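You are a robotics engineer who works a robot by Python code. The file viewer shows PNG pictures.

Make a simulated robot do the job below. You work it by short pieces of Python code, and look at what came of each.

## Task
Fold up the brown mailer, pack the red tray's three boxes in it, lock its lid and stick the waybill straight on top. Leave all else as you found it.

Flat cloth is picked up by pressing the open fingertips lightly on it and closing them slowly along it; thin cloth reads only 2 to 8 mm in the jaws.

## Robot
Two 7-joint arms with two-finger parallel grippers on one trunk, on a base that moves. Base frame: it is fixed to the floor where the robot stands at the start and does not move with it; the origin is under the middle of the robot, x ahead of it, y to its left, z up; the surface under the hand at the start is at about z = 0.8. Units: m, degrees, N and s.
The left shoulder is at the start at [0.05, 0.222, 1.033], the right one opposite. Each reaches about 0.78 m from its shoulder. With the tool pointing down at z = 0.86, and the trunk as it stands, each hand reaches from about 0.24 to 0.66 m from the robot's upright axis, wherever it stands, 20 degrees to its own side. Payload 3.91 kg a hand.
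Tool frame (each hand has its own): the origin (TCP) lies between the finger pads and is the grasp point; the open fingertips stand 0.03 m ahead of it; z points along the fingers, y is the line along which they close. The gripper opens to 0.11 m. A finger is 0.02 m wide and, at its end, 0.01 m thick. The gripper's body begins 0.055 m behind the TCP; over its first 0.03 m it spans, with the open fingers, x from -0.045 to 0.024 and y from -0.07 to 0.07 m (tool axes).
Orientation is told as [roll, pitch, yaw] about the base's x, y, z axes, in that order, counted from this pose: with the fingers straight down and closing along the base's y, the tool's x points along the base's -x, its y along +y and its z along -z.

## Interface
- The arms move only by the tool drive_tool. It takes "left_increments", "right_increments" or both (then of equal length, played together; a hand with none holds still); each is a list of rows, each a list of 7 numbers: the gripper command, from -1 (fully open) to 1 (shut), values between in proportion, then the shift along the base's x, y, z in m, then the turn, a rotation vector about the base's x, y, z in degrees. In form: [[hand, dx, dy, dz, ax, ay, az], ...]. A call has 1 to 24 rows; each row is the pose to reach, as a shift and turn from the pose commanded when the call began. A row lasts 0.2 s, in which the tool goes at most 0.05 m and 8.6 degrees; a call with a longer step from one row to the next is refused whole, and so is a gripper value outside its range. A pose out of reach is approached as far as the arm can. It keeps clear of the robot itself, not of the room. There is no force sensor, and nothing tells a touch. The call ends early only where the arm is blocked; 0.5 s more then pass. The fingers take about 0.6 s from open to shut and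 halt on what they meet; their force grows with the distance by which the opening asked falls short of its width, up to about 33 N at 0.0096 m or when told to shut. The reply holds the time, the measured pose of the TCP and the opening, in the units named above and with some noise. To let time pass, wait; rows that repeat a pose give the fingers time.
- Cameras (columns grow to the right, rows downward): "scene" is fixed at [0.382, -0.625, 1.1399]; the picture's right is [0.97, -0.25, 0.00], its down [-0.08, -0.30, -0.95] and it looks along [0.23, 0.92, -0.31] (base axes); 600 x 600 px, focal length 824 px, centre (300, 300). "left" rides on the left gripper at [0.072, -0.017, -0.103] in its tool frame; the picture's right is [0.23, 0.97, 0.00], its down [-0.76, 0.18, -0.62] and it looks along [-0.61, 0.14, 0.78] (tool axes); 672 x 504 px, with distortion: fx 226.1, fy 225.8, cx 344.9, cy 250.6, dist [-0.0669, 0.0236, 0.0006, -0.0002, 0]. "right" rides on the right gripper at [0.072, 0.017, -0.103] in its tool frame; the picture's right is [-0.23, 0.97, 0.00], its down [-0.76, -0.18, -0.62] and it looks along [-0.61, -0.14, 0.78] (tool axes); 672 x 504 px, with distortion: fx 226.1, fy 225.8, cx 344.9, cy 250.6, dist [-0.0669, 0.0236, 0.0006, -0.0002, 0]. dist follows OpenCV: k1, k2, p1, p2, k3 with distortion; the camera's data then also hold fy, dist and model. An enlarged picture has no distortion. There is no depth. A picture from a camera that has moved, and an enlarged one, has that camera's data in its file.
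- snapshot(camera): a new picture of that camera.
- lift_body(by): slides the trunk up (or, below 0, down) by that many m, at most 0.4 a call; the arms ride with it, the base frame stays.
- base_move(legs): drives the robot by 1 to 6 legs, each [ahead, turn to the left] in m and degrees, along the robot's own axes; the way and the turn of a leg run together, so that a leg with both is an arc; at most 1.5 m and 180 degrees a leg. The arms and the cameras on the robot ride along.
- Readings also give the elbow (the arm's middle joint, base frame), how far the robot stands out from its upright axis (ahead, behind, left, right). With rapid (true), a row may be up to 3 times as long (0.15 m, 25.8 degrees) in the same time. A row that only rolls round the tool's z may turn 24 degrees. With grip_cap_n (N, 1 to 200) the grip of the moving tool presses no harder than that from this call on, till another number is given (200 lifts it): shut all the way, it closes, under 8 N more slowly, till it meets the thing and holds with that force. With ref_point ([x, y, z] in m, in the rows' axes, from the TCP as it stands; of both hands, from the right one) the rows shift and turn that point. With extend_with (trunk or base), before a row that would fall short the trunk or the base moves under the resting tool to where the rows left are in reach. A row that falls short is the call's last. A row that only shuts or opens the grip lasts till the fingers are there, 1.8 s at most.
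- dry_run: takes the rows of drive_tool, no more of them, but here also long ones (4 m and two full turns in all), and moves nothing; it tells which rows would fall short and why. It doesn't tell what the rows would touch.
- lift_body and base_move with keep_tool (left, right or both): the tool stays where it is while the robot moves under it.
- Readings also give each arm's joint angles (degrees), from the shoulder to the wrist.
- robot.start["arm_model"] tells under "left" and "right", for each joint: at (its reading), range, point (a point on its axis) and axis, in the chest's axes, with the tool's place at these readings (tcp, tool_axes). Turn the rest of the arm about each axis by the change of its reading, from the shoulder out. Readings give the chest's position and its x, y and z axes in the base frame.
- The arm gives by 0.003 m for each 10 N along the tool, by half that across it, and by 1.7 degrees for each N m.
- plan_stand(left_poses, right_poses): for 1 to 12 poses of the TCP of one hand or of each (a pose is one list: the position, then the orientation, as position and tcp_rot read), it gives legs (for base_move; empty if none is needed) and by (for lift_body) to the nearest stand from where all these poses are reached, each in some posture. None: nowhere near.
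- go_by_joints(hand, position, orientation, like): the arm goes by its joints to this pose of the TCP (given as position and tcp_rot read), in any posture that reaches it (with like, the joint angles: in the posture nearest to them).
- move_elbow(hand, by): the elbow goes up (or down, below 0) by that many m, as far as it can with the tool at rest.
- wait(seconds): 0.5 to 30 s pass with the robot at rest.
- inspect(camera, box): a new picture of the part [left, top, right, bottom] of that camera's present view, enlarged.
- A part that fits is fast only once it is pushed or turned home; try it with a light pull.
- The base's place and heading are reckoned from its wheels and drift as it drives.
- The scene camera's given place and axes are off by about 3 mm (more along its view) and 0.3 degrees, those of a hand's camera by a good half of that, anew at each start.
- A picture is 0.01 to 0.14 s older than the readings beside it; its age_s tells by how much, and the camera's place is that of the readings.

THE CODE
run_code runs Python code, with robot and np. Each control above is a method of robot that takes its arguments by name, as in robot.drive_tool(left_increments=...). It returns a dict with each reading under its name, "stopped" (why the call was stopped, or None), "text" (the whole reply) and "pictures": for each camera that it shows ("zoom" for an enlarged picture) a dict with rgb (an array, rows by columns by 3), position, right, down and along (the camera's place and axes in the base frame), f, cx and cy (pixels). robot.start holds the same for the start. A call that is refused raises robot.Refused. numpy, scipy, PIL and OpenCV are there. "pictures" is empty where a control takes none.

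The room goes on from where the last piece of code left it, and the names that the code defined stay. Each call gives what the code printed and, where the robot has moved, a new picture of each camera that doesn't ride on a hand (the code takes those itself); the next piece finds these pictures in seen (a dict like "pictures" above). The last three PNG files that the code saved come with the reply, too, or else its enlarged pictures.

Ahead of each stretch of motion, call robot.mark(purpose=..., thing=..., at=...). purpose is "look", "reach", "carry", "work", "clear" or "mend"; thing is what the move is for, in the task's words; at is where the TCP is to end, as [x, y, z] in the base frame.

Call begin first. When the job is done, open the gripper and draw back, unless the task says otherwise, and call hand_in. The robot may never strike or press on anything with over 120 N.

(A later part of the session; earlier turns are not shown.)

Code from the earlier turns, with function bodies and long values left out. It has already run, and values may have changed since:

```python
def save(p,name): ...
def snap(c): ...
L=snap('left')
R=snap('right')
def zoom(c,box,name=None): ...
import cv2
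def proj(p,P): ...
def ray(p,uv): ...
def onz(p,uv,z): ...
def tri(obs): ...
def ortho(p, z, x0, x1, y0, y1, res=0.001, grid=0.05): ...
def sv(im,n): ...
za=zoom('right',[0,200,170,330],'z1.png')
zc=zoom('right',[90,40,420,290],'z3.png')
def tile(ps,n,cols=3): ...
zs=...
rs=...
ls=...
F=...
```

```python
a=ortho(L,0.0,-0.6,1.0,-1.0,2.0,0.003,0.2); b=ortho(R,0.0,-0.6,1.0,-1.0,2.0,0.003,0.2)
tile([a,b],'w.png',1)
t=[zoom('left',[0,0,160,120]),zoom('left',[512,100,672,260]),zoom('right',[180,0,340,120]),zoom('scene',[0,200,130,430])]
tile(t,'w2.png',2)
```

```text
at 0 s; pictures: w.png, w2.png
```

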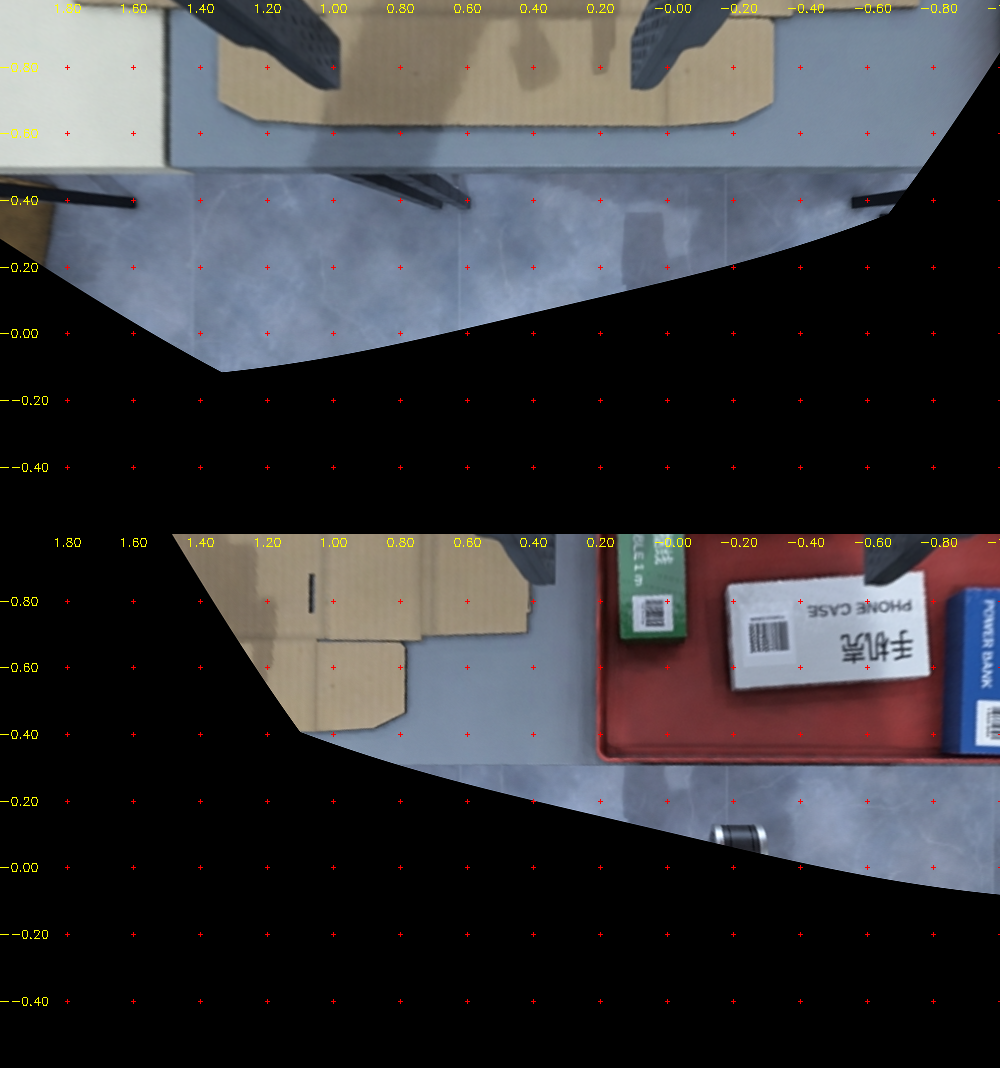

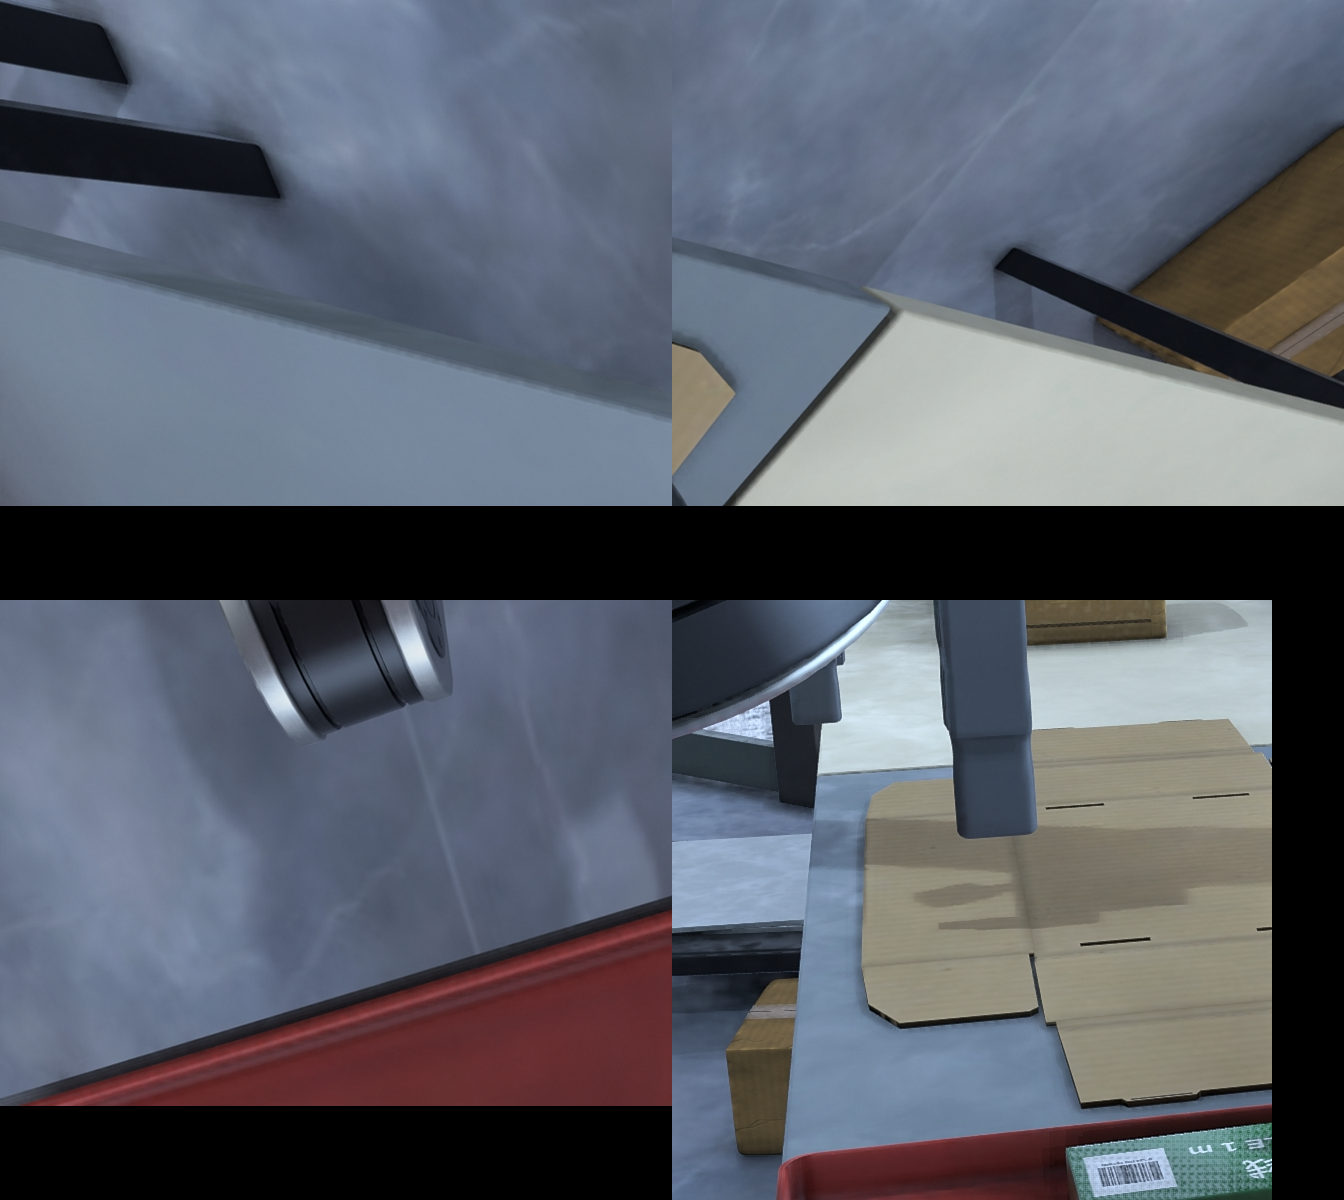

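```python
def mosaic(cam,z,x0,x1,y0,y1,res,nx=2,ny=2,grid=0.01,base=None):
    base=base or snap(cam); H,Wd=base['rgb'].shape[:2]
    xs=np.arange(x1,x0,-res);ys=np.arange(y1,y0,-res)
    out=np.zeros((len(xs),len(ys),3),np.uint8)
    X,Y=np.meshgrid(xs,ys,indexing='ij');P=np.stack([X,Y,np.full_like(X,z)],-1)
    for ri in np.array_split(np.arange(len(xs)),nx):
        for ci in np.array_split(np.arange(len(ys)),ny):
            Q=P[np.ix_(ri,ci)];uv=proj(base,Q[::8,::8]).reshape(-1,2)
            ok=(uv[:,0]>0)&(uv[:,0]<Wd)&(uv[:,1]>0)&(uv[:,1]<H)
            if ok.sum()<3: continue
            lo=np.maximum(uv[ok].min(0)-6,0);hi=np.minimum(uv[ok].max(0)+6,[Wd,H])
            p=zoom(cam,[int(lo[0]),int(lo[1]),int(hi[0]),int(hi[1])])
            w=proj(p,Q).astype(np.float32)
            out[np.ix_(ri,ci)]=cv2.remap(p['rgb'],w[...,0],w[...,1],cv2.INTER_CUBIC)
    for x in np.arange(np.ceil(x0/grid)*grid,x1,grid):
        r=int(round((x1-x)/res));big=abs(x/(2*grid)-round(x/(2*grid)))<1e-6
        if big: cv2.putText(out,'%.2f'%x,(2,r+4),0,0.4,(255,255,0),1)
        for y in np.arange(np.ceil(y0/grid)*grid,y1,grid):
            c=int(round((y1-y)/res));cv2.circle(out,(c,r),1,(255,0,0),-1)
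    for y in np.arange(np.ceil(y0/grid/2)*grid*2,y1,grid*2):
        c=int(round((y1-y)/res));cv2.putText(out,'%.2f'%y,(c-14,12),0,0.4,(255,255,0),1)
    return out
sv(mosaic('right',0.802,0.32,0.94,0.10,0.66,0.0005,4,3),'o1.png')
sv(mosaic('scene',0.802,0.32,0.94,0.10,0.74,0.0005,3,3),'o2.png')
```

```text
at 0 s; pictures: o1.png, o2.png
```

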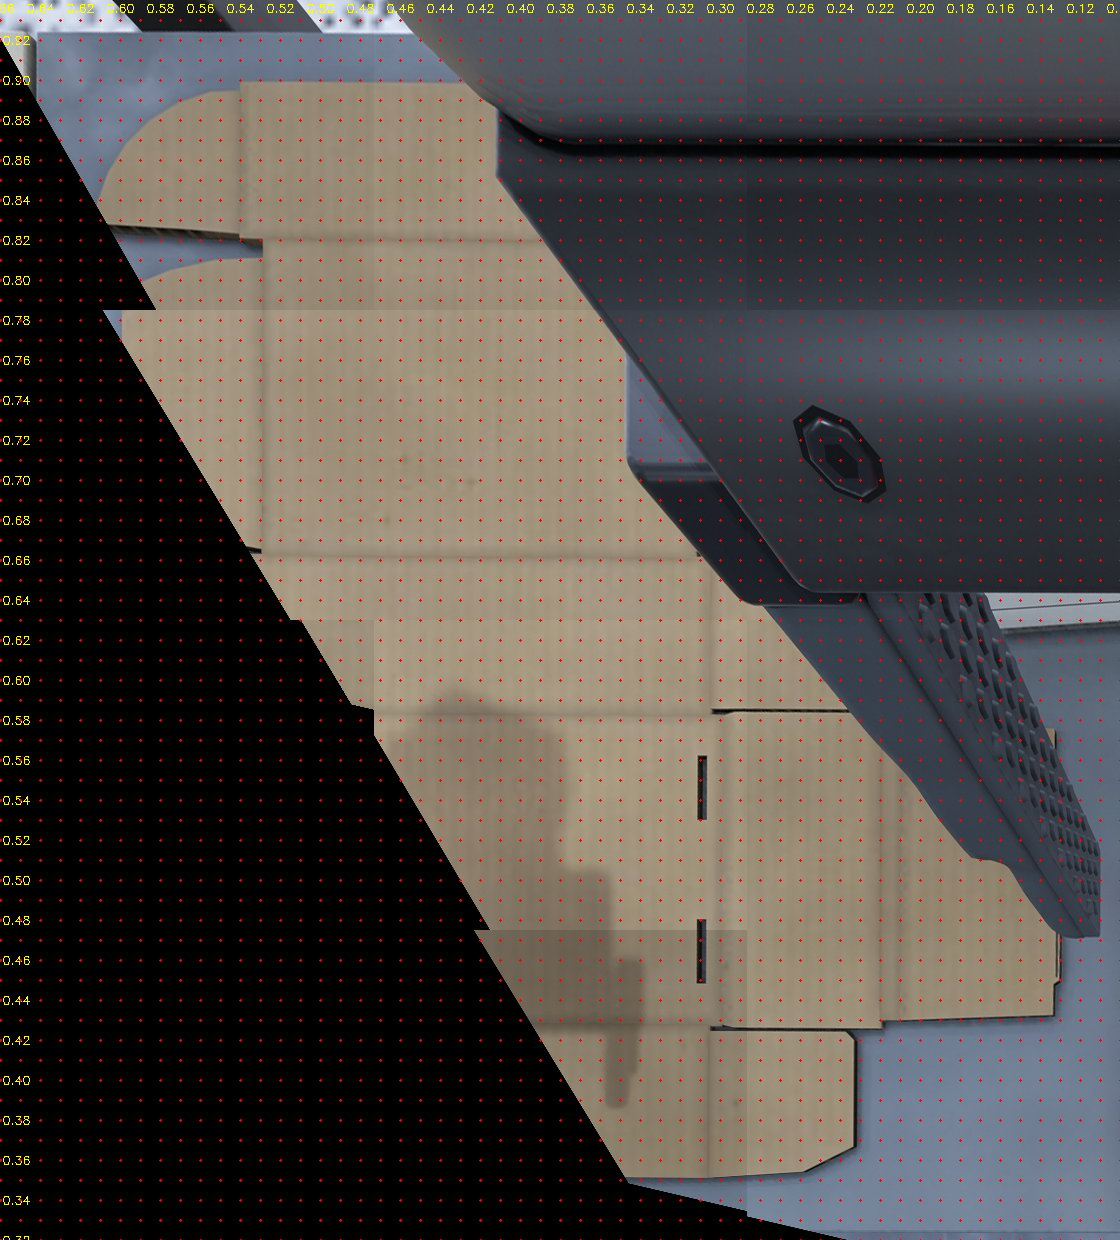

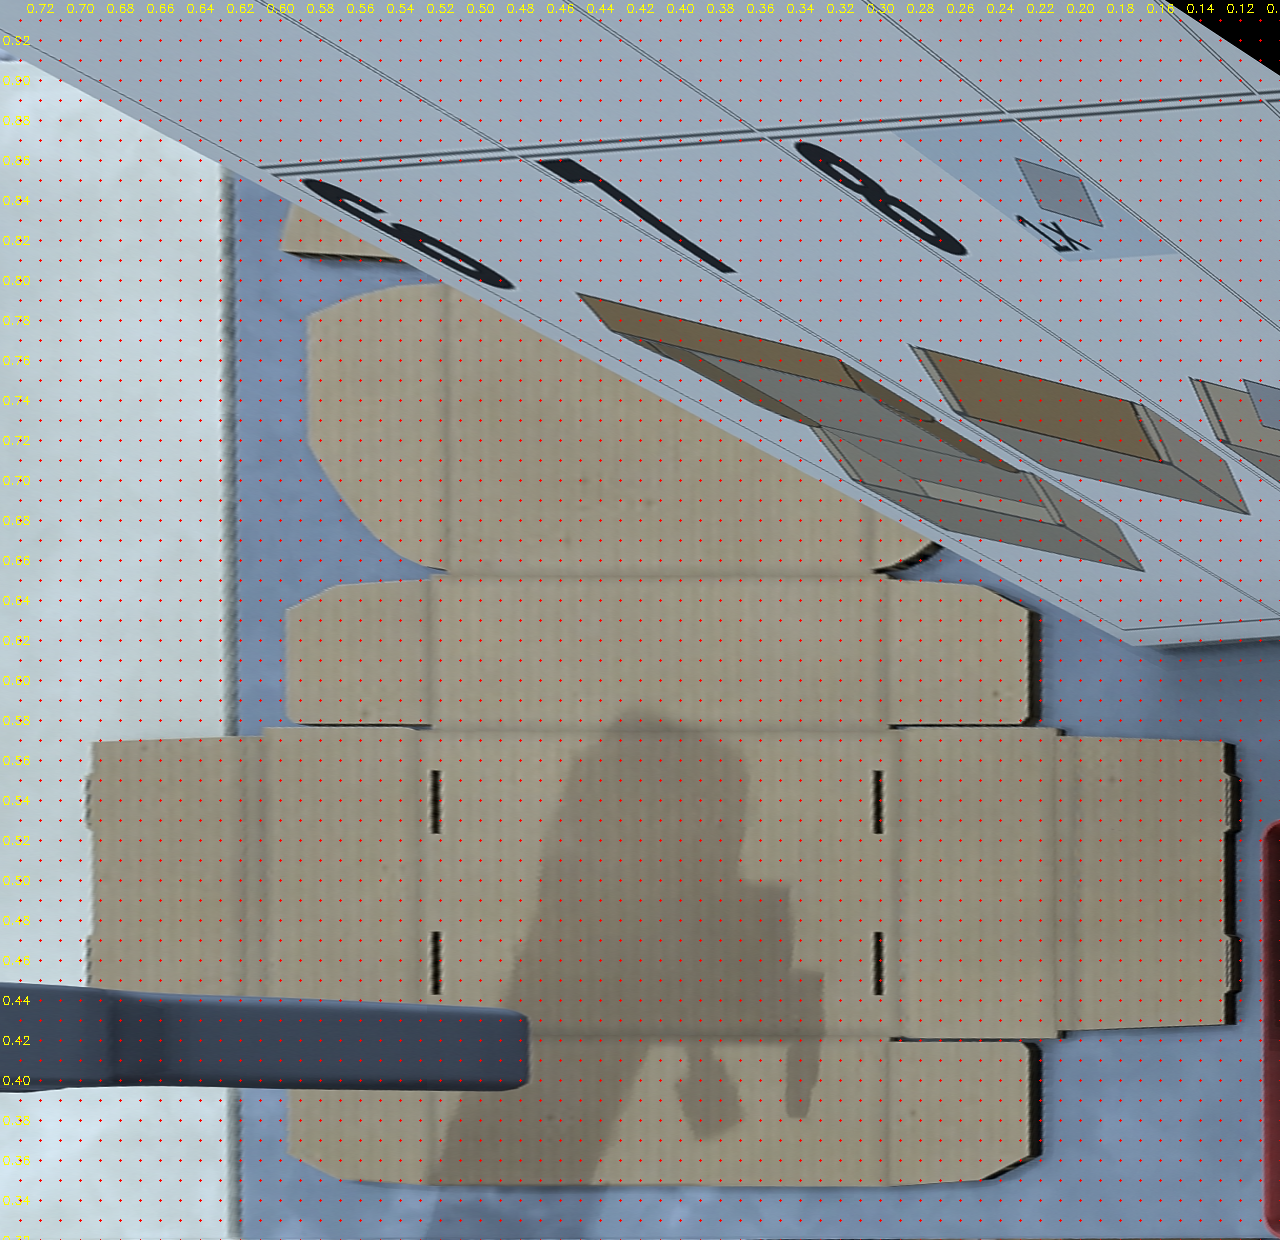

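```python
from scipy.spatial.transform import Rotation as Rot
R0=np.diag([-1.,1,-1])
def rpy2R(r): return Rot.from_euler('xyz',r,degrees=True).as_matrix()@R0
def R2rpy(M): return Rot.from_matrix(M@R0.T).as_euler('xyz',degrees=True)
def plane_view(p,O,ex,ey,r0,r1,c0,c1,res,grid=0.01):
    rs_=np.arange(r0,r1,res);cs=np.arange(c0,c1,res)
    A,B=np.meshgrid(rs_,cs,indexing='ij')
    P=np.asarray(O)+A[...,None]*np.asarray(ey)+B[...,None]*np.asarray(ex)
    w=proj(p,P).astype(np.float32)
    im=np.ascontiguousarray(cv2.remap(p['rgb'],w[...,0],w[...,1],cv2.INTER_CUBIC))
    if grid:
        for a in np.arange(np.ceil(r0/grid)*grid,r1,grid):
            r=int(round((a-r0)/res));cv2.putText(im,'%.3f'%a,(2,r+4),0,0.4,(255,255,0),1)
            for b in np.arange(np.ceil(c0/grid)*grid,c1,grid):
                cv2.circle(im,(int(round((b-c0)/res)),r),1,(255,0,0),-1)
        for b in np.arange(np.ceil(c0/grid)*grid,c1,grid): cv2.putText(im,'%.2f'%b,(int(round((b-c0)/res))-14,12),0,0.35,(255,255,0),1)
    return im
st=robot.start
T=np.array(st['left_position']);M=rpy2R(st['left_tcp_rot'])
p=zoom('left',[110,150,310,320])
a=plane_view(p,T+M[:,0]*0.011,M[:,1],M[:,2],-0.07,0.04,-0.11,-0.03,0.00015)
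p=zoom('scene',[60,90,200,300])
T=np.array(st['right_position']);M=rpy2R(st['right_tcp_rot'])
b=plane_view(p,T-M[:,1]*0.065,M[:,0],M[:,2],-0.12,0.04,-0.06,0.06,0.0002)
tile([a,b,zoom('scene',[0,0,300,300])],'w.png',3)
AM=st['arm_model']
def fk(h,q,full=False):
    m=AM[h];Rr=np.eye(3);t=np.zeros(3);pts=[];axs=[]
    for i in range(7):
        a=np.array(m['axis'][i]);a=a/np.linalg.norm(a);c=np.array(m['point'][i])
        pts.append(Rr@c+t);axs.append(Rr@a)
        Q=Rot.from_rotvec(a*np.radians(q[i]-m['at'][i])).as_matrix()
        t=t+Rr@(c-Q@c);Rr=Rr@Q
    P=Rr@np.array(m['tcp'])+t;M=Rr@np.array(m['tool_axes']).T
    return (P,M,np.array(pts),np.array(axs)) if full else (P,M)
for h in ('left','right'):
    P,M,pts,axs=fk(h,np.zeros(7),True);print(h,P,'\n',M,'\n',pts,'\n',axs)
```

```text
left [ 0.0501  0.2221 -0.7757] 
 [[-1.     -0.0001 -0.    ]
 [-0.0001  1.     -0.0001]
 [ 0.     -0.0001 -1.    ]] 
 [[ 0.05    0.1578  0.    ]
 [ 0.05    0.2222  0.    ]
 [ 0.05    0.2221 -0.0893]
 [ 0.07    0.2222 -0.2977]
 [ 0.0501  0.2222 -0.3898]
 [ 0.0501  0.2221 -0.5857]
 [ 0.0501  0.2221 -0.6407]] 
 [[ 0.     -1.      0.    ]
 [ 1.      0.     -0.0001]
 [ 0.0001  0.      1.    ]
 [ 0.0001 -1.      0.    ]
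 [ 0.      0.0001  1.    ]
 [ 0.     -1.      0.0001]
 [ 0.      0.0001  1.    ]]
right [ 0.05   -0.2222 -0.7756] 
 [[-1.      0.0001  0.    ]
 [ 0.0001  1.      0.0001]
 [-0.      0.0001 -1.    ]] 
 [[ 0.05   -0.1578  0.    ]
 [ 0.05   -0.2222  0.    ]
 [ 0.05   -0.2222 -0.0893]
 [ 0.07   -0.2223 -0.2976]
 [ 0.05   -0.2223 -0.3897]
 [ 0.05   -0.2222 -0.5856]
 [ 0.05   -0.2222 -0.6406]] 
 [[ 0.     -1.      0.    ]
 [-1.      0.      0.0001]
 [-0.      0.     -1.    ]
 [-0.0001 -1.     -0.0001]
 [ 0.0001  0.0001 -1.    ]
 [-0.0002 -1.     -0.0001]
 [ 0.      0.0001 -1.    ]]
at 0 s; pictures: w.png
```

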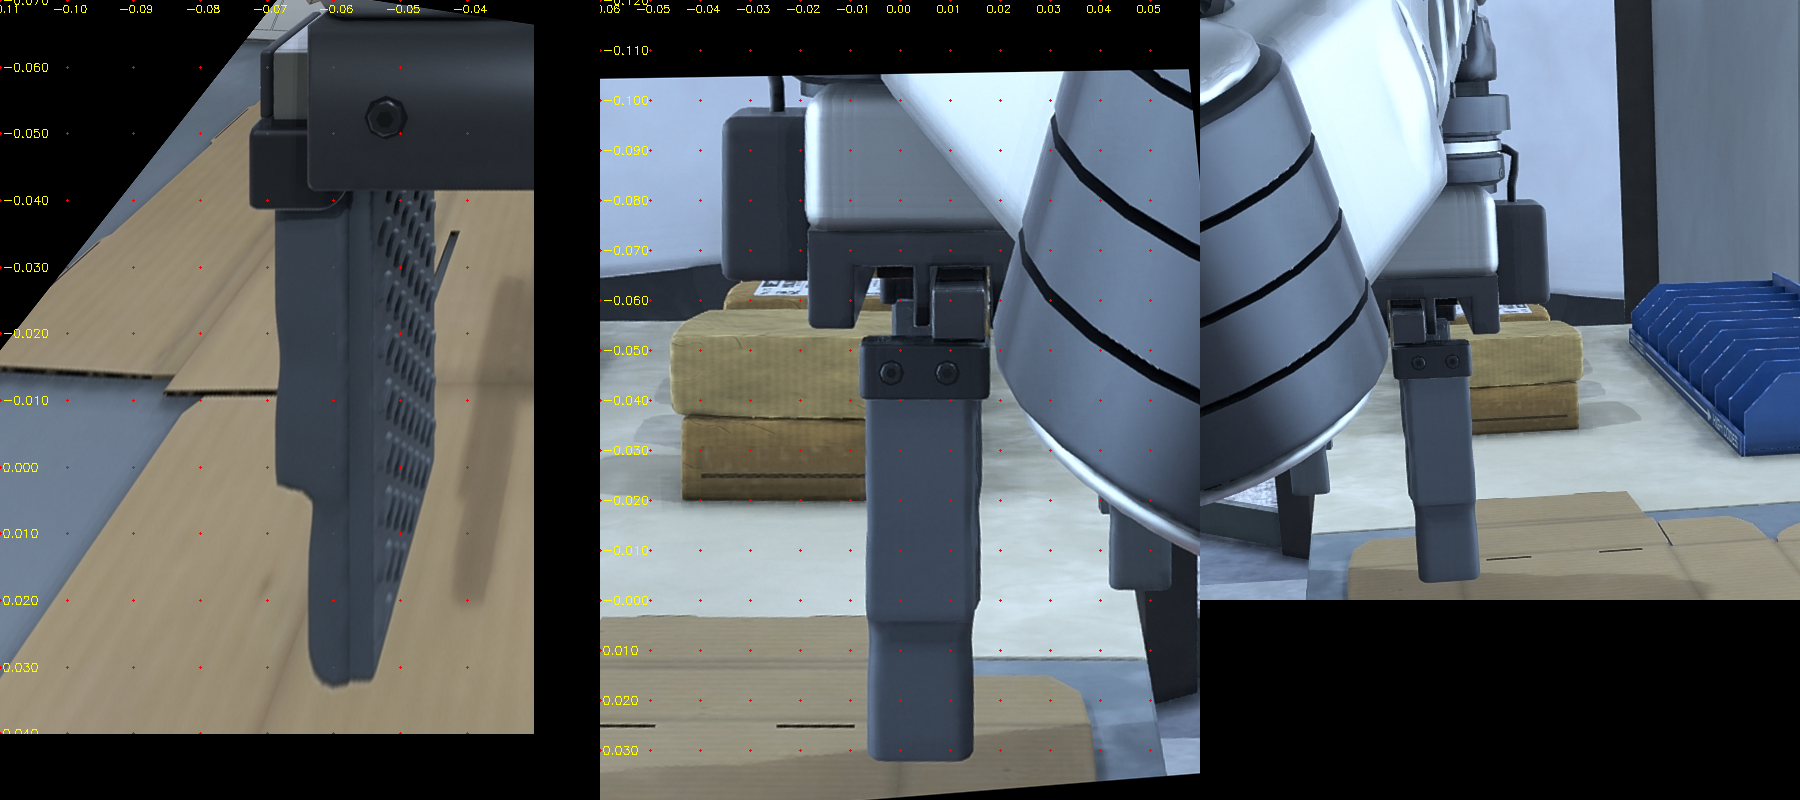

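```python
from scipy.optimize import least_squares
def _rod(a,t):
    K=np.array([[0,-a[2],a[1]],[a[2],0,-a[0]],[-a[1],a[0],0]]);return np.eye(3)+np.sin(t)*K+(1-np.cos(t))*K@K
Z0={h:fk(h,np.zeros(7),True) for h in ('left','right')}
def fk2(h,q):
    P0,M0,pts,axs=Z0[h];Rr=np.eye(3);t=np.zeros(3);pp=np.zeros((7,3));aa=np.zeros((7,3))
    for i in range(7):
        pp[i]=Rr@pts[i]+t;aa[i]=Rr@axs[i];Q=_rod(axs[i],np.radians(q[i]));t=t+Rr@(pts[i]-Q@pts[i]);Rr=Rr@Q
    return Rr@P0+t,Rr@M0,pp,aa
LIM=np.array(AM['left']['range'])
def ik(h,P,M,q0,chest,yaw=0,it=60,null=0.3):
    Rz=_rod([0,0,1],np.radians(yaw));P=Rz.T@(np.asarray(P)-chest);M=Rz.T@M
    q=np.array(q0,float);mid=LIM.mean(1);hr=(LIM[:,1]-LIM[:,0])/2
    for k in range(it):
        p,m,pp,aa=fk2(h,q)
        e=np.r_[P-p,0.2*Rot.from_matrix(M@m.T).as_rotvec()]
        J=np.vstack([np.cross(aa,p-pp).T,0.2*aa.T])
        Ji=J.T@np.linalg.inv(J@J.T+1e-4*np.eye(6))
        s=(q-mid)/hr;g=-null*s**7*(k<it-10)
        dq=Ji@e+(np.eye(7)-Ji@J)@g
        dq*=min(1,0.4/(np.abs(dq).max()+1e-9))
        q=np.clip(q+np.degrees(dq),LIM[:,0],LIM[:,1])
    p,m,pp,aa=fk2(h,q)
    err=np.linalg.norm(np.r_[P-p,0.2*Rot.from_matrix(M@m.T).as_rotvec()])
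    return q,err,Rz@pp[3]+chest
def ori(z,x):
    z=np.array(z,float);z/=np.linalg.norm(z);x=np.array(x,float);x=x-z*(x@z);x/=np.linalg.norm(x)
    return np.stack([x,np.cross(z,x),z],1)
def RX(a):return _rod([1,0,0],np.radians(a))
def RY(a):return _rod([0,1,0],np.radians(a))
def RZ(a):return _rod([0,0,1],np.radians(a))
xc,yc=0.405,0.42
seqL=[('fric',[xc+0.235,yc+0.125,0.83],R0),
('spat',[xc+0.22,yc+0.15,0.88],RX(-70)@R0),
('lid45',[xc+0.16,yc+0.14,0.92],RY(-45)@RX(-85)@R0),
('lid90',[xc+0.078,yc+0.14,0.94],RY(-90)@RX(-85)@R0),
('lid125',[xc+0.0,yc+0.14,0.92],RY(-125)@RX(-85)@R0),
('hold',[xc+0.01,yc+0.06,0.83],R0),
('ear',[xc+0.09,yc+0.18,0.85],RX(-45)@R0),
('side',[xc,yc+0.235,0.83],R0),('sideup',[xc,yc+0.06,0.98],R0),('sidein',[xc,yc+0.11,0.85],R0)]
seqR=[('hold',[xc-0.04,yc,0.825],RY(-40)@R0),
('front0',[xc-0.12,yc-0.06,0.85],RZ(90)@RX(30)@R0),
('front0b',[xc-0.12,yc-0.06,0.85],RY(-35)@RZ(90)@R0),
('front90',[xc-0.04,yc-0.06,0.87],RZ(90)@R0),
('side',[xc,yc-0.235,0.83],R0),('cable',[0.47,0.03,0.83],R0),('phone',[0.43,-0.11,0.83],RZ(90)@R0),('bank',[0.40,-0.235,0.83],R0),('in',[xc,yc,0.85],RZ(90)@R0)]
for xb,zb in [(0.02,1.10),(-0.03,1.10),(0.02,1.2),(-0.08,1.12)]:
    print('---',xb,zb)
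    for h,seq in (('left',seqL),('right',seqR)):
        q=np.array([20,50,0,90,60,-60,0.]) if h=='left' else np.array([30,50,-20,90,-70,70,0.])
        q=np.array(AM[h]['at'])
        for n,P,M in seq:
            q,e,el=ik(h,P,M,q,np.array([xb,0.40,zb]))
            print(h,n,q.round(0),'%.3f'%e,el.round(2))
```

```text
--- 0.02 1.1
left fric [-66. 147.  48.  56. 125. -63.  30.] 0.233 [0.31 0.77 1.19]
left spat [-66. 140.  66.  57. 164. -66. -18.] 0.270 [0.29 0.8  1.19]
left lid45 [-66. 126.  71.  78. 164. -57. -70.] 0.267 [0.25 0.85 1.17]
left lid90 [ -66.  116.   66.   94.  164.  -52. -121.] 0.218 [0.21 0.88 1.15]
left lid125 [ -66.  111.   55.  103.  164.  -53. -167.] 0.201 [0.18 0.9  1.14]
left hold [-66. 147.  54. 109.  98. -57.  79.] 0.092 [0.31 0.77 1.19]
left ear [-66. 133.  38.  87. 164. -46. -11.] 0.053 [0.27 0.83 1.17]
left side [-56. 136.  29. 116. 100. -48.  55.] 0.000 [0.26 0.82 1.21]
left sideup [-61. 147.  70. 110. 112. -77.  74.] 0.027 [0.3  0.77 1.22]
left sidein [-66. 147.  51. 114.  99. -58.  74.] 0.018 [0.31 0.77 1.19]
right hold [  95.   -2. -121.  121. -135.   86.  -46.] 0.000 [0.37 0.2  1.12]
right front0 [  63.   23.  -78.  110.  -83.  102. -172.] 0.035 [0.32 0.08 0.98]
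right front0b [ 106.   -3. -124.  142. -127.   86. -118.] 0.000 [0.36 0.21 1.17]
right front90 [  95.   23. -103.  115.  -90.   78. -172.] 0.024 [0.35 0.08 1.12]
right side [  83.   55.  -98.  116. -100.   80. -118.] 0.000 [ 0.25 -0.06  1.07]
right cable [  81.   65.  -93.   93.  -94.   79. -152.] 0.000 [ 0.21 -0.08  1.08]
right phone [  80.   78.  -93.   83.  -91.   77. -172.] 0.327 [ 0.15 -0.11  1.08]
right bank [  68.   78.  -79.   57.  -88.   79. -172.] 0.105 [ 0.15 -0.11  1.07]
right in [  91.   11. -103.   97.  -90.   77. -172.] 0.041 [0.37 0.14 1.1 ]
--- -0.03 1.1
left fric [-66. 147.  46.  52. 128. -63.  25.] 0.254 [0.26 0.77 1.19]
left spat [-66. 146.  71.  44. 164. -72. -16.] 0.320 [0.26 0.77 1.2 ]
left lid45 [-66. 131.  76.  69. 164. -60. -67.] 0.304 [0.21 0.83 1.18]
left lid90 [ -66.  121.   71.   86.  164.  -54. -117.] 0.250 [0.18 0.87 1.16]
left lid125 [ -66.  115.   62.   95.  164.  -54. -162.] 0.227 [0.15 0.88 1.15]
left hold [-66. 147.  54.  98. 103. -58.  69.] 0.117 [0.26 0.77 1.19]
left ear [-66. 139.  43.  74. 164. -53. -12.] 0.105 [0.24 0.81 1.18]
left side [-61. 140.  33. 103. 107. -50.  46.] 0.000 [0.23 0.8  1.2 ]
left sideup [-65. 147.  72.  98. 111. -80.  67.] 0.047 [0.26 0.77 1.2 ]
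left sidein [-66. 147.  51. 102. 104. -59.  64.] 0.046 [0.26 0.77 1.19]
right hold [  93.    3. -119.  114. -136.   81.  -56.] 0.000 [0.32 0.18 1.11]
right front0 [  63.   20.  -73.   99.  -85.  107. -172.] 0.064 [0.28 0.09 0.97]
right front0b [ 107.    5. -125.  136. -129.   80. -130.] 0.000 [0.31 0.17 1.17]
right front90 [  93.   22. -101.  104.  -90.   80. -172.] 0.058 [0.3  0.08 1.11]
right side [  84.   49.  -98.  104.  -97.   79. -125.] 0.000 [ 0.23 -0.04  1.08]
right cable [  82.   56.  -94.   78.  -92.   79. -158.] 0.000 [ 0.2  -0.06  1.07]
right phone [  79.   68.  -91.   69.  -90.   79. -172.] 0.340 [ 0.15 -0.09  1.08]
right bank [  74.   66.  -82.   39.  -89.   81. -172.] 0.124 [ 0.16 -0.09  1.06]
right in [  89.    9. -100.   85.  -90.   80. -172.] 0.077 [0.32 0.15 1.09]
--- 0.02 1.2
left fric [-66. 147.  39.  61. 128. -49.  30.] 0.281 [0.31 0.77 1.29]
left spat [-66. 139.  63.  60. 164. -59. -28.] 0.357 [0.29 0.81 1.29]
left lid45 [-66. 127.  67.  77. 164. -54. -83.] 0.349 [0.25 0.85 1.27]
left lid90 [ -66.  119.   61.   90.  164.  -51. -135.] 0.298 [0.22 0.87 1.26]
left lid125 [ -66.  112.   55.  101.  164.  -49. -172.] 0.277 [0.19 0.89 1.24]
left hold [ -66.  147.  108.  144.  164.  115. -148.] 0.798 [0.3  0.77 1.31]
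left ear [ -66.  126.   52.   88.  -22.   42. -172.] 0.236 [0.25 0.85 1.27]
left side [ -66.  147.   20.  107.  -85.   30. -118.] 0.037 [0.31 0.78 1.29]
left sideup [ -66.  147.   61.  112.  -79.   65. -101.] 0.055 [0.31 0.77 1.3 ]
left sidein [ -66.  147.   40.  109.  -91.   43. -100.] 0.111 [0.31 0.77 1.29]
right hold [  78.   -3. -129.  108. -150.   84.  -46.] 0.000 [0.36 0.21 1.13]
right front0 [ 117.  -21. -147.  104. -164.  -39.  -73.] 0.135 [0.32 0.3  1.31]
right front0b [  85.   -2. -136.  129. -147.   90. -121.] 0.000 [0.36 0.2  1.16]
right front90 [  94.   16. -122.  109.  -97.   60. -172.] 0.015 [0.36 0.11 1.21]
right side [  69.   51.  -99.  107. -111.   70. -119.] 0.000 [ 0.26 -0.04  1.12]
right cable [  69.   60.  -95.   84.  -99.   66. -154.] 0.000 [ 0.23 -0.07  1.14]
right phone [  65.   72.  -93.   73.  -90.   63. -172.] 0.335 [ 0.17 -0.1   1.15]
right bank [  49.   68.  -67.   44.  -89.   69. -172.] 0.124 [ 0.17 -0.09  1.12]
right in [  87.    5. -118.   90.  -93.   62. -172.] 0.042 [0.37 0.17 1.18]
--- -0.08 1.12
left fric [-66. 147.  48.  28. 136. -67.  15.] 0.412 [0.21 0.77 1.21]
left spat [-66. 147.  76.  32. 164. -77. -18.] 0.396 [0.21 0.77 1.22]
left lid45 [-66. 136.  80.  59. 164. -63. -68.] 0.360 [0.18 0.81 1.21]
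left lid90 [ -66.  126.   75.   77.  164.  -56. -117.] 0.299 [0.15 0.85 1.19]
left lid125 [ -66.  120.   67.   87.  164.  -55. -161.] 0.272 [0.12 0.87 1.18]
left hold [-66. 147.  51.  87. 108. -56.  60.] 0.166 [0.21 0.77 1.21]
left ear [-66. 145.  46.  60. 164. -58. -13.] 0.181 [0.21 0.78 1.21]
left side [-66. 147.  33.  89. 117. -49.  36.] 0.016 [0.21 0.78 1.21]
left sideup [-66. 147.  69.  87. 111. -79.  59.] 0.087 [0.21 0.77 1.22]
left sidein [-66. 147.  49.  90. 109. -57.  55.] 0.098 [0.21 0.77 1.21]
right hold [  89.    6. -118.  103. -139.   76.  -65.] 0.000 [0.27 0.17 1.1 ]
right front0 [  65.   17.  -75.   84.  -87.  106. -172.] 0.102 [0.24 0.11 1.  ]
right front0b [ 103.   10. -127.  127. -133.   74. -139.] 0.000 [0.26 0.14 1.18]
right front90 [  90.   19. -101.   91.  -90.   79. -172.] 0.091 [0.26 0.1  1.12]
right side [  82.   42.  -97.   89.  -96.   77. -133.] 0.000 [ 0.2  -0.01  1.09]
right cable [  80.   45.  -93.   58.  -91.   78. -166.] 0.000 [ 0.19 -0.02  1.08]
right phone [  77.   55.  -88.   49.  -90.   78. -172.] 0.366 [ 0.15 -0.06  1.08]
right bank [  74.   57.  -82.   28.  -89.   78. -172.] 0.132 [ 0.14 -0.06  1.07]
right in [  86.    5. -100.   70.  -90.   79. -172.] 0.115 [0.27 0.17 1.1 ]
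at 0 s; pictures: none, as the robot has not moved
```

```python
U=np.array([0.02,0,-0.2977]);Fa=np.array([-0.02,0,-0.288])
def wrap(a): return (a+180)%360-180
def ik_all(h,P,M,chest,yaw=0,n=72):
    Rz=RZ(yaw);P=Rz.T@(np.asarray(P,float)-chest);M=Rz.T@M
    sg=1 if h=='left' else -1
    Sh=np.array([0.05,0.2222*sg,0]);W=P-0.19*M[:,2]-Sh;d=np.linalg.norm(W)
    q4s=np.linspace(8,144,545);ds=np.array([np.linalg.norm(U+RY(-a)@Fa) for a in q4s]) if 'DS' not in globals() else DS
    globals()['DS']=ds
    if d>ds.max() or d<ds.min(): return np.zeros((0,7)),np.zeros((0,3))
    q4=np.interp(-d,-ds,q4s);w0=U+RY(-q4)@Fa
    a=np.cross(w0,W);s=np.linalg.norm(a);Ra=_rod(a/s,np.arctan2(s,w0@W))
    Rs=Rot.from_rotvec(np.outer(np.linspace(0,2*np.pi,n,endpoint=False),W/d)).as_matrix()@Ra
    e=Rot.from_matrix(Rs).as_euler('YXZ',degrees=True)
    Rw=np.transpose(Rs@RY(-q4),(0,2,1))@(M@R0.T)
    w=Rot.from_matrix(Rw).as_euler('ZYZ',degrees=True)
    el=(Rs@U+Sh)@Rz.T+chest
    out=[];els=[]
    for e_ in (e,np.c_[e[:,0]+180,180-e[:,1],e[:,2]+180]):
        for w_ in (w,np.c_[w[:,0]+180,-w[:,1],w[:,2]+180]):
            q=np.c_[-e_[:,0],sg*e_[:,1],sg*e_[:,2],np.full(n,q4),sg*w_[:,0],-w_[:,1],sg*w_[:,2]]
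            q=wrap(q);ok=((q>=LIM[:,0])&(q<=LIM[:,1])).all(1)
            out.append(q[ok]);els.append(el[ok])
    return np.vstack(out),np.vstack(els)
import warnings;warnings.filterwarnings('ignore')
def best(h,P,M,chest,yaw=0,sgn6=0,like=None):
    q,el=ik_all(h,P,M,chest,yaw)
    if sgn6: k=q[:,5]*sgn6>0;q=q[k];el=el[k]
    if len(q)==0: return None
    mg=np.minimum(q-LIM[:,0],LIM[:,1]-q)[:,[0,1,2,4,5,6]].min(1)
    sc=np.minimum(mg,30)-(0.02*np.abs(q[:,1]-45) if like is None else 0.2*np.linalg.norm(q-like,axis=1))
    i=sc.argmax();return q[i].round(0),round(mg[i]),el[i].round(2)
q,el=ik_all('left',st['left_position'],R0,np.array([0,0,1.033]));print(np.abs(fk2('left',q[0])[0]+[0,0,1.033]-st['left_position']).max())
for xb,zb in [(0.02,1.10),(0.0,1.18)]:
    print('---',xb,zb)
    for h,seq in (('left',seqL),('right',seqR)):
        for n,P,M in seq:
            c=np.array([xb,0.40,zb])
            print(h,n,best(h,P,M,c,0,-1),'|',best(h,P,M,c,0,1))
```

```text
8.53271398482125e-05
--- 0.02 1.1
left fric (array([ 82.,   4., -90.,  25.,  87., -83.,  20.]), 27, array([0.37, 0.63, 1.06])) | (array([  83.,    4.,  -95.,   25.,  -88.,   81., -160.]), 12, array([0.37, 0.63, 1.06]))
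left spat None | None
left lid45 (array([ 46.,  33., -35.,  60., 133., -78., -42.]), 31, array([0.27, 0.78, 0.94])) | (array([ 71.,  43., -90.,  60.,  -2.,  69., 116.]), 46, array([0.29, 0.81, 1.02]))
left lid90 (array([ 26.,  41., -22.,  89., 133., -69., -79.]), 31, array([0.19, 0.81, 0.9 ])) | (array([ 28.,  45., -27.,  89., -43.,  67.,  98.]), 48, array([0.19, 0.82, 0.92]))
left lid125 (array([   6.,   40.,   -8.,  103.,  130.,  -71., -115.]), 34, array([0.11, 0.81, 0.87])) | (array([  6.,  44., -12., 103., -46.,  68.,  62.]), 47, array([0.11, 0.82, 0.88]))
left hold (array([ 82.,  30., -96., 107.,  80., -83.,  78.]), 32, array([0.33, 0.75, 1.06])) | (array([  82.,   30.,  -96.,  107., -100.,   83., -102.]), 32, array([0.33, 0.75, 1.06]))
left ear (array([ 41.,  45., -36.,  86.,  98., -82.,  23.]), 33, array([0.22, 0.83, 0.95])) | (array([  36.,   40.,  -26.,   86.,  -89.,   89., -157.]), 15, array([0.22, 0.81, 0.92]))
left side (array([  95.,   60., -112.,  116.,   84.,  -73.,   56.]), 35, array([0.23, 0.87, 1.11])) | (array([  95.,   60., -112.,  116.,  -96.,   73., -124.]), 35, array([0.23, 0.87, 1.11]))
left sideup (array([ 111.,   30., -100.,  110.,  107.,  -84.,   77.]), 31, array([0.32, 0.76, 1.19])) | (array([ 111.,   30., -100.,  110.,  -73.,   84., -103.]), 31, array([0.32, 0.76, 1.19]))
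left sidein (array([ 87.,  40., -99., 114.,  84., -81.,  75.]), 34, array([0.31, 0.8 , 1.08])) | (array([  87.,   40.,  -99.,  114.,  -96.,   81., -105.]), 34, array([0.31, 0.8 , 1.08]))
right hold (array([  89.,    2., -117.,  121.,   41.,  -92.,  128.]), 23, array([0.37, 0.19, 1.08])) | (array([  89.,    2., -117.,  121., -139.,   92.,  -52.]), 23, array([0.37, 0.19, 1.08]))
right front0 (array([ 83.,  24., -99., 110., 110., -84.,  -7.]), 31, array([0.35, 0.08, 1.06])) | (array([ 113.,    9., -132.,  110.,  -40.,   56.,  154.]), 15, array([0.35, 0.14, 1.2 ]))
right front0b (array([ 102.,   -0., -122.,  142.,   51.,  -90.,   58.]), 23, array([0.36, 0.2 , 1.15])) | (array([ 102.,   -0., -122.,  142., -129.,   90., -122.]), 23, array([0.36, 0.2 , 1.15]))
right front90 (array([ 89.,  24., -97., 115.,  86., -84.,   1.]), 31, array([0.35, 0.07, 1.09])) | (array([ 132.,   -1., -142.,  115.,  -51.,   35.,  164.]), 5, array([0.3 , 0.2 , 1.29]))
right side (array([  97.,   53., -115.,  116.,   85.,  -71.,   63.]), 32, array([ 0.26, -0.05,  1.12])) | (array([  97.,   53., -115.,  116.,  -95.,   71., -117.]), 32, array([ 0.26, -0.05,  1.12]))
right cable (array([  97.,   64., -114.,   93.,   92.,  -72.,   28.]), 33, array([ 0.22, -0.08,  1.11])) | (array([  89.,   65., -103.,   93.,  -91.,   76., -152.]), 20, array([ 0.21, -0.08,  1.09]))
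right phone (array([ 57.,  77., -65.,  82.,  84., -82., -86.]), 33, array([ 0.14, -0.11,  1.06])) | (array([ 57.,  77., -65.,  82., -96.,  82.,  94.]), 33, array([ 0.14, -0.11,  1.06]))
right bank (array([  94.,   26.,  115.,   57., -108.,  -70.,  -79.]), 32, array([0.33, 0.03, 1.11])) | (array([ 94.,  26., 115.,  57.,  72.,  70., 101.]), 32, array([0.33, 0.03, 1.11]))
right in (array([ 87.,  12., -98.,  97.,  86., -82.,  -4.]), 33, array([0.37, 0.14, 1.08])) | (array([ 122.,   -8., -138.,   97.,  -50.,   43.,  162.]), 9, array([0.33, 0.23, 1.24]))
--- 0.0 1.18
left fric None | None
left spat None | None
left lid45 (array([ 52.,  23., -42.,  31., 135., -87., -60.]), 28, array([0.28, 0.73, 1.02])) | (array([ 64.,  28., -91.,  31.,  -1.,  82., 109.]), 33, array([0.29, 0.74, 1.06]))
left lid90 (array([ 27.,  34., -24.,  72., 130., -76., -92.]), 34, array([0.18, 0.78, 0.96])) | (array([ 38.,  45., -52.,  72., -26.,  67.,  76.]), 48, array([0.2 , 0.82, 1.01]))
left lid125 (array([   9.,   36.,  -17.,   87.,  131.,  -75., -129.]), 33, array([0.11, 0.79, 0.94])) | (array([ 15.,  45., -31.,  87., -35.,  68.,  43.]), 47, array([0.12, 0.83, 0.98]))
left hold (array([ 68.,  27., -92.,  96.,  69., -80.,  71.]), 35, array([0.3 , 0.74, 1.08])) | (array([  68.,   27.,  -92.,   96., -111.,   80., -109.]), 35, array([0.3 , 0.74, 1.08]))
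left ear (array([ 49.,  45., -60.,  71., 109., -68.,   8.]), 47, array([0.23, 0.82, 1.04])) | (array([  91.,   41., -135.,   71.,  -10.,   47.,  160.]), 12, array([0.29, 0.81, 1.17]))
left side (array([  86.,   53., -117.,  104.,   79.,  -62.,   54.]), 30, array([0.24, 0.85, 1.16])) | (array([  86.,   53., -117.,  104., -101.,   62., -126.]), 30, array([0.24, 0.85, 1.16]))
left sideup (array([ 95.,  30., -98., 107.,  93., -83.,  76.]), 32, array([0.32, 0.75, 1.2 ])) | (array([  95.,   30.,  -98.,  107.,  -87.,   83., -104.]), 32, array([0.32, 0.75, 1.2 ]))
left sidein (array([ 66.,  37., -87., 104.,  69., -83.,  68.]), 32, array([0.28, 0.79, 1.08])) | (array([  66.,   37.,  -87.,  104., -111.,   83., -112.]), 32, array([0.28, 0.79, 1.08]))
right hold (array([  73.,    5., -119.,  109.,   26.,  -88.,  121.]), 27, array([0.33, 0.17, 1.08])) | (array([  83.,   -2., -128.,  109., -146.,   82.,  -48.]), 18, array([0.34, 0.2 , 1.13]))
right front0 (array([  73.,   21., -101.,   99.,  101.,  -82.,  -14.]), 33, array([0.32, 0.09, 1.09])) | (array([  97.,   10., -131.,   99.,  -52.,   57.,  154.]), 16, array([0.35, 0.14, 1.2 ]))
right front0b (array([-15.,   3., -49., 130., -33., -91., -53.]), 24, array([-0.01,  0.18,  0.89])) | (array([-21.,  -3., -44., 130., 143.,  85., 120.]), 20, array([-0.04,  0.21,  0.9 ]))
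right front90 (array([ 74.,  23., -95., 106.,  72., -83.,  -5.]), 32, array([0.32, 0.08, 1.1 ])) | (array([  49.,   20.,  -67.,  106., -126.,  105.,  164.]), 8, array([0.27, 0.09, 1.  ]))
right side (array([  83.,   48., -112.,  105.,   78.,  -65.,   61.]), 35, array([ 0.26, -0.03,  1.15])) | (array([  83.,   48., -112.,  105., -102.,   65., -119.]), 35, array([ 0.26, -0.03,  1.15]))
right cable (array([ 47.,  54., -56.,  80.,  67., -84.,  21.]), 31, array([ 0.2 , -0.05,  1.06])) | (array([  81.,   57., -107.,   80.,  -91.,   64., -155.]), 17, array([ 0.23, -0.06,  1.14]))
right phone (array([ 32.,  61., -34.,  70.,  67., -84., -93.]), 31, array([ 0.15, -0.08,  1.06])) | (array([  32.,   61.,  -34.,   70., -113.,   84.,   87.]), 31, array([ 0.15, -0.08,  1.06]))
right bank (array([ 38.,  57., -19.,  40.,  56., -84., -32.]), 31, array([ 0.17, -0.07,  1.06])) | (array([ 78.,  30., 116.,  40.,  81.,  69., 109.]), 31, array([0.29, 0.01, 1.12]))
right in (array([ 70.,  10., -92.,  87.,  71., -84., -12.]), 31, array([0.33, 0.14, 1.08])) | (array([  50.,    7.,  -67.,   87., -132.,  102.,  158.]), 13, array([0.28, 0.16, 0.99]))
at 0 s; pictures: none, as the robot has not moved
```

```python
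def rd(r):
    return {k:r[k] for k in r if k not in('text','pictures','arm_model')}
r=robot.snapshot(camera='left');print(r.keys())
robot.mark(purpose='reach',thing='brown mailer',at=[0.50,0.36,0.90])
r=robot.lift_body(by=0.07);print(r['stopped'],r['chest position'])
r=robot.base_move(legs=[[0,-90]]);print(r['text'])
L1=snap('left');R1=snap('right')
lz=[zoom('left',b) for b in ([0,0,336,252],[336,0,672,252],[0,200,336,452],[336,200,672,452])]
tile([L1,R1],'w.png',2);tile(lz,'w2.png',2)
```

```text
dict_keys(['stopped', 'text', 'taken', 'pictures'])
None [0.0006, -0.0004, 1.1031]
time: 5.7
left_position: [0.3977, -0.3599, 1.0032]
left_tcp_rot: [0.0, 0.1, -92.7]
left_finger_gap: 0.1099
left_joint angles: [-0.1, 103.2, 8.7, 112.1, 105.5, -92.8, 23.5]
left_elbow: [0.5086, -0.0934, 1.1762]
right_position: [-0.0095, -0.4024, 1.0683]
right_tcp_rot: [0.0, 0.0, -92.6]
right_finger_gap: 0.1098
right_joint angles: [102.4, 10.8, -75.9, 87.9, -77.9, 106.5, -99.6]
right_elbow: [-0.271, -0.3232, 1.172]
trunk travel left (down, up): [-0.345, 0.137]
robot x, y, heading: [0.0025, 0.0045, -92.4]
stands out: [0.448, 0.293, 0.578, 0.32]
chest position: [0.0005, -0.0005, 1.1031]
chest axes: [[-0.0448, -0.999, 0.0], [0.999, -0.0448, -0.0001], [0.0001, 0.0, 1.0]]
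at 6 s; pictures: scene, w.png, w2.png
```

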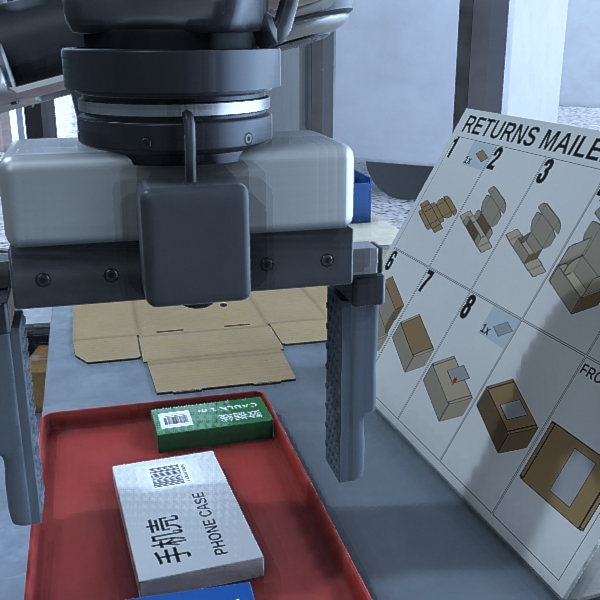

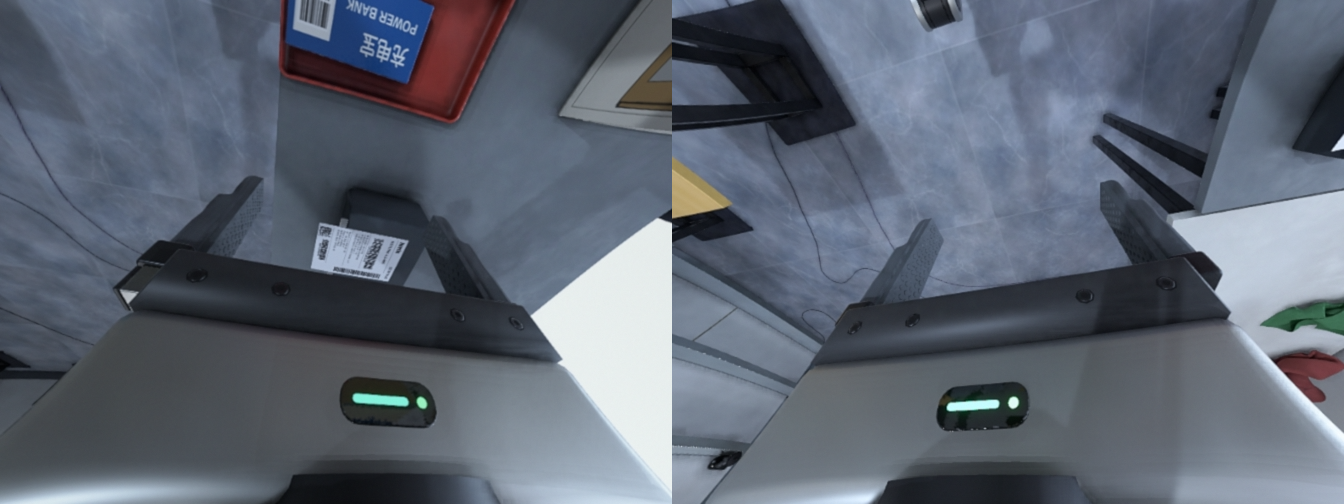

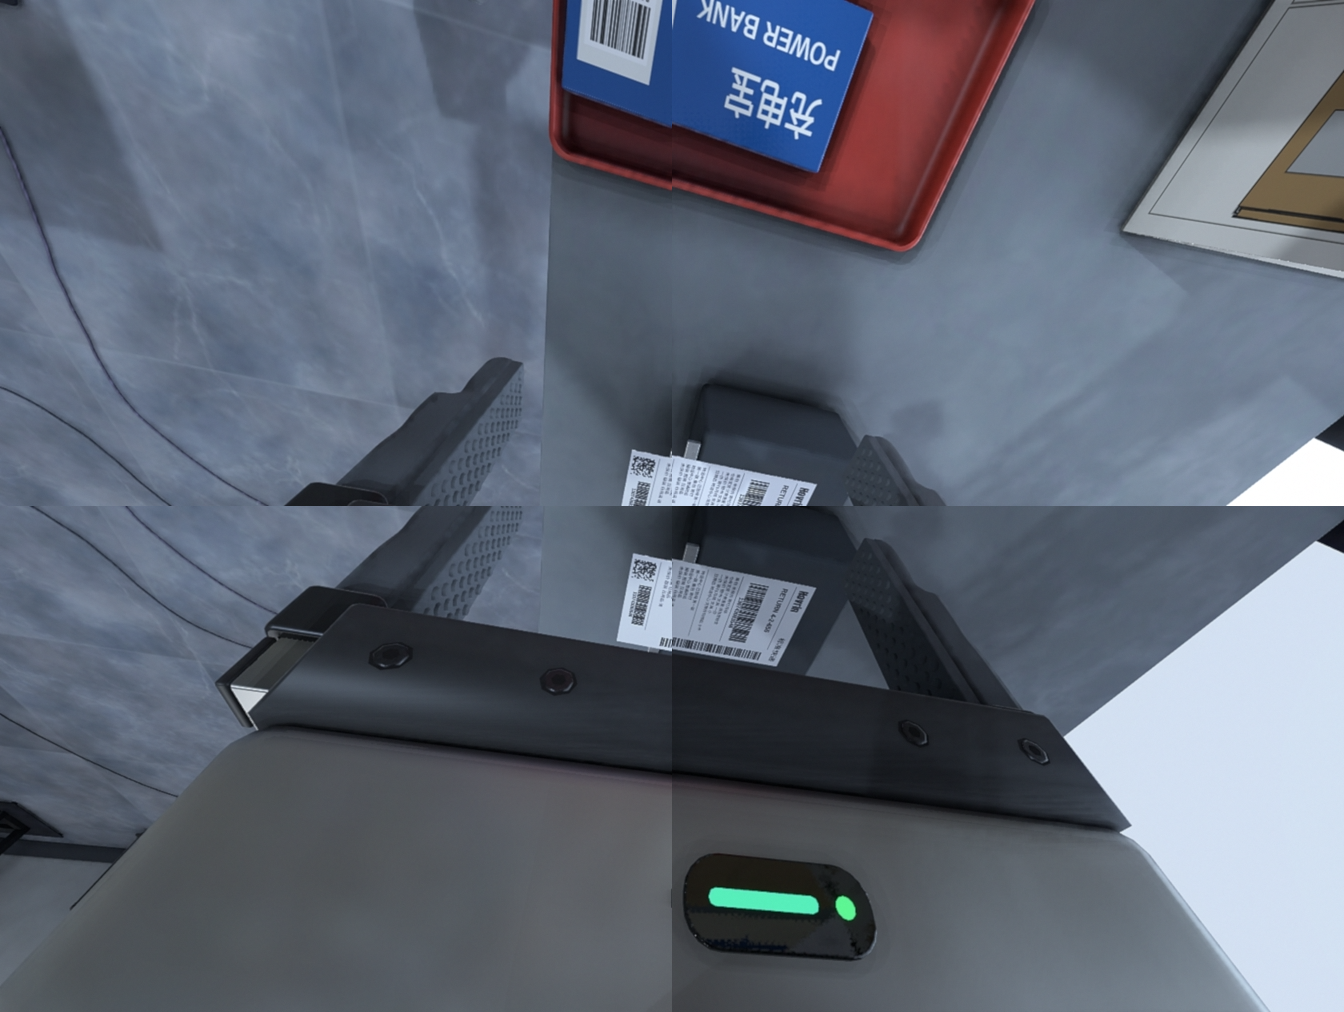

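```python
lab1=zoom('left',[300,180,440,285]);pb1=zoom('left',[270,0,480,150])
tile([lab1,pb1,za,zc],'w.png',2)
a=ortho(R1,0.0,-1.3,0.6,-1.4,0.6,0.0025,0.1);sv(a,'w2.png')
gripL=zoom('scene',[0,0,400,400])
```

```text
at 6 s; pictures: w.png, w2.png
```

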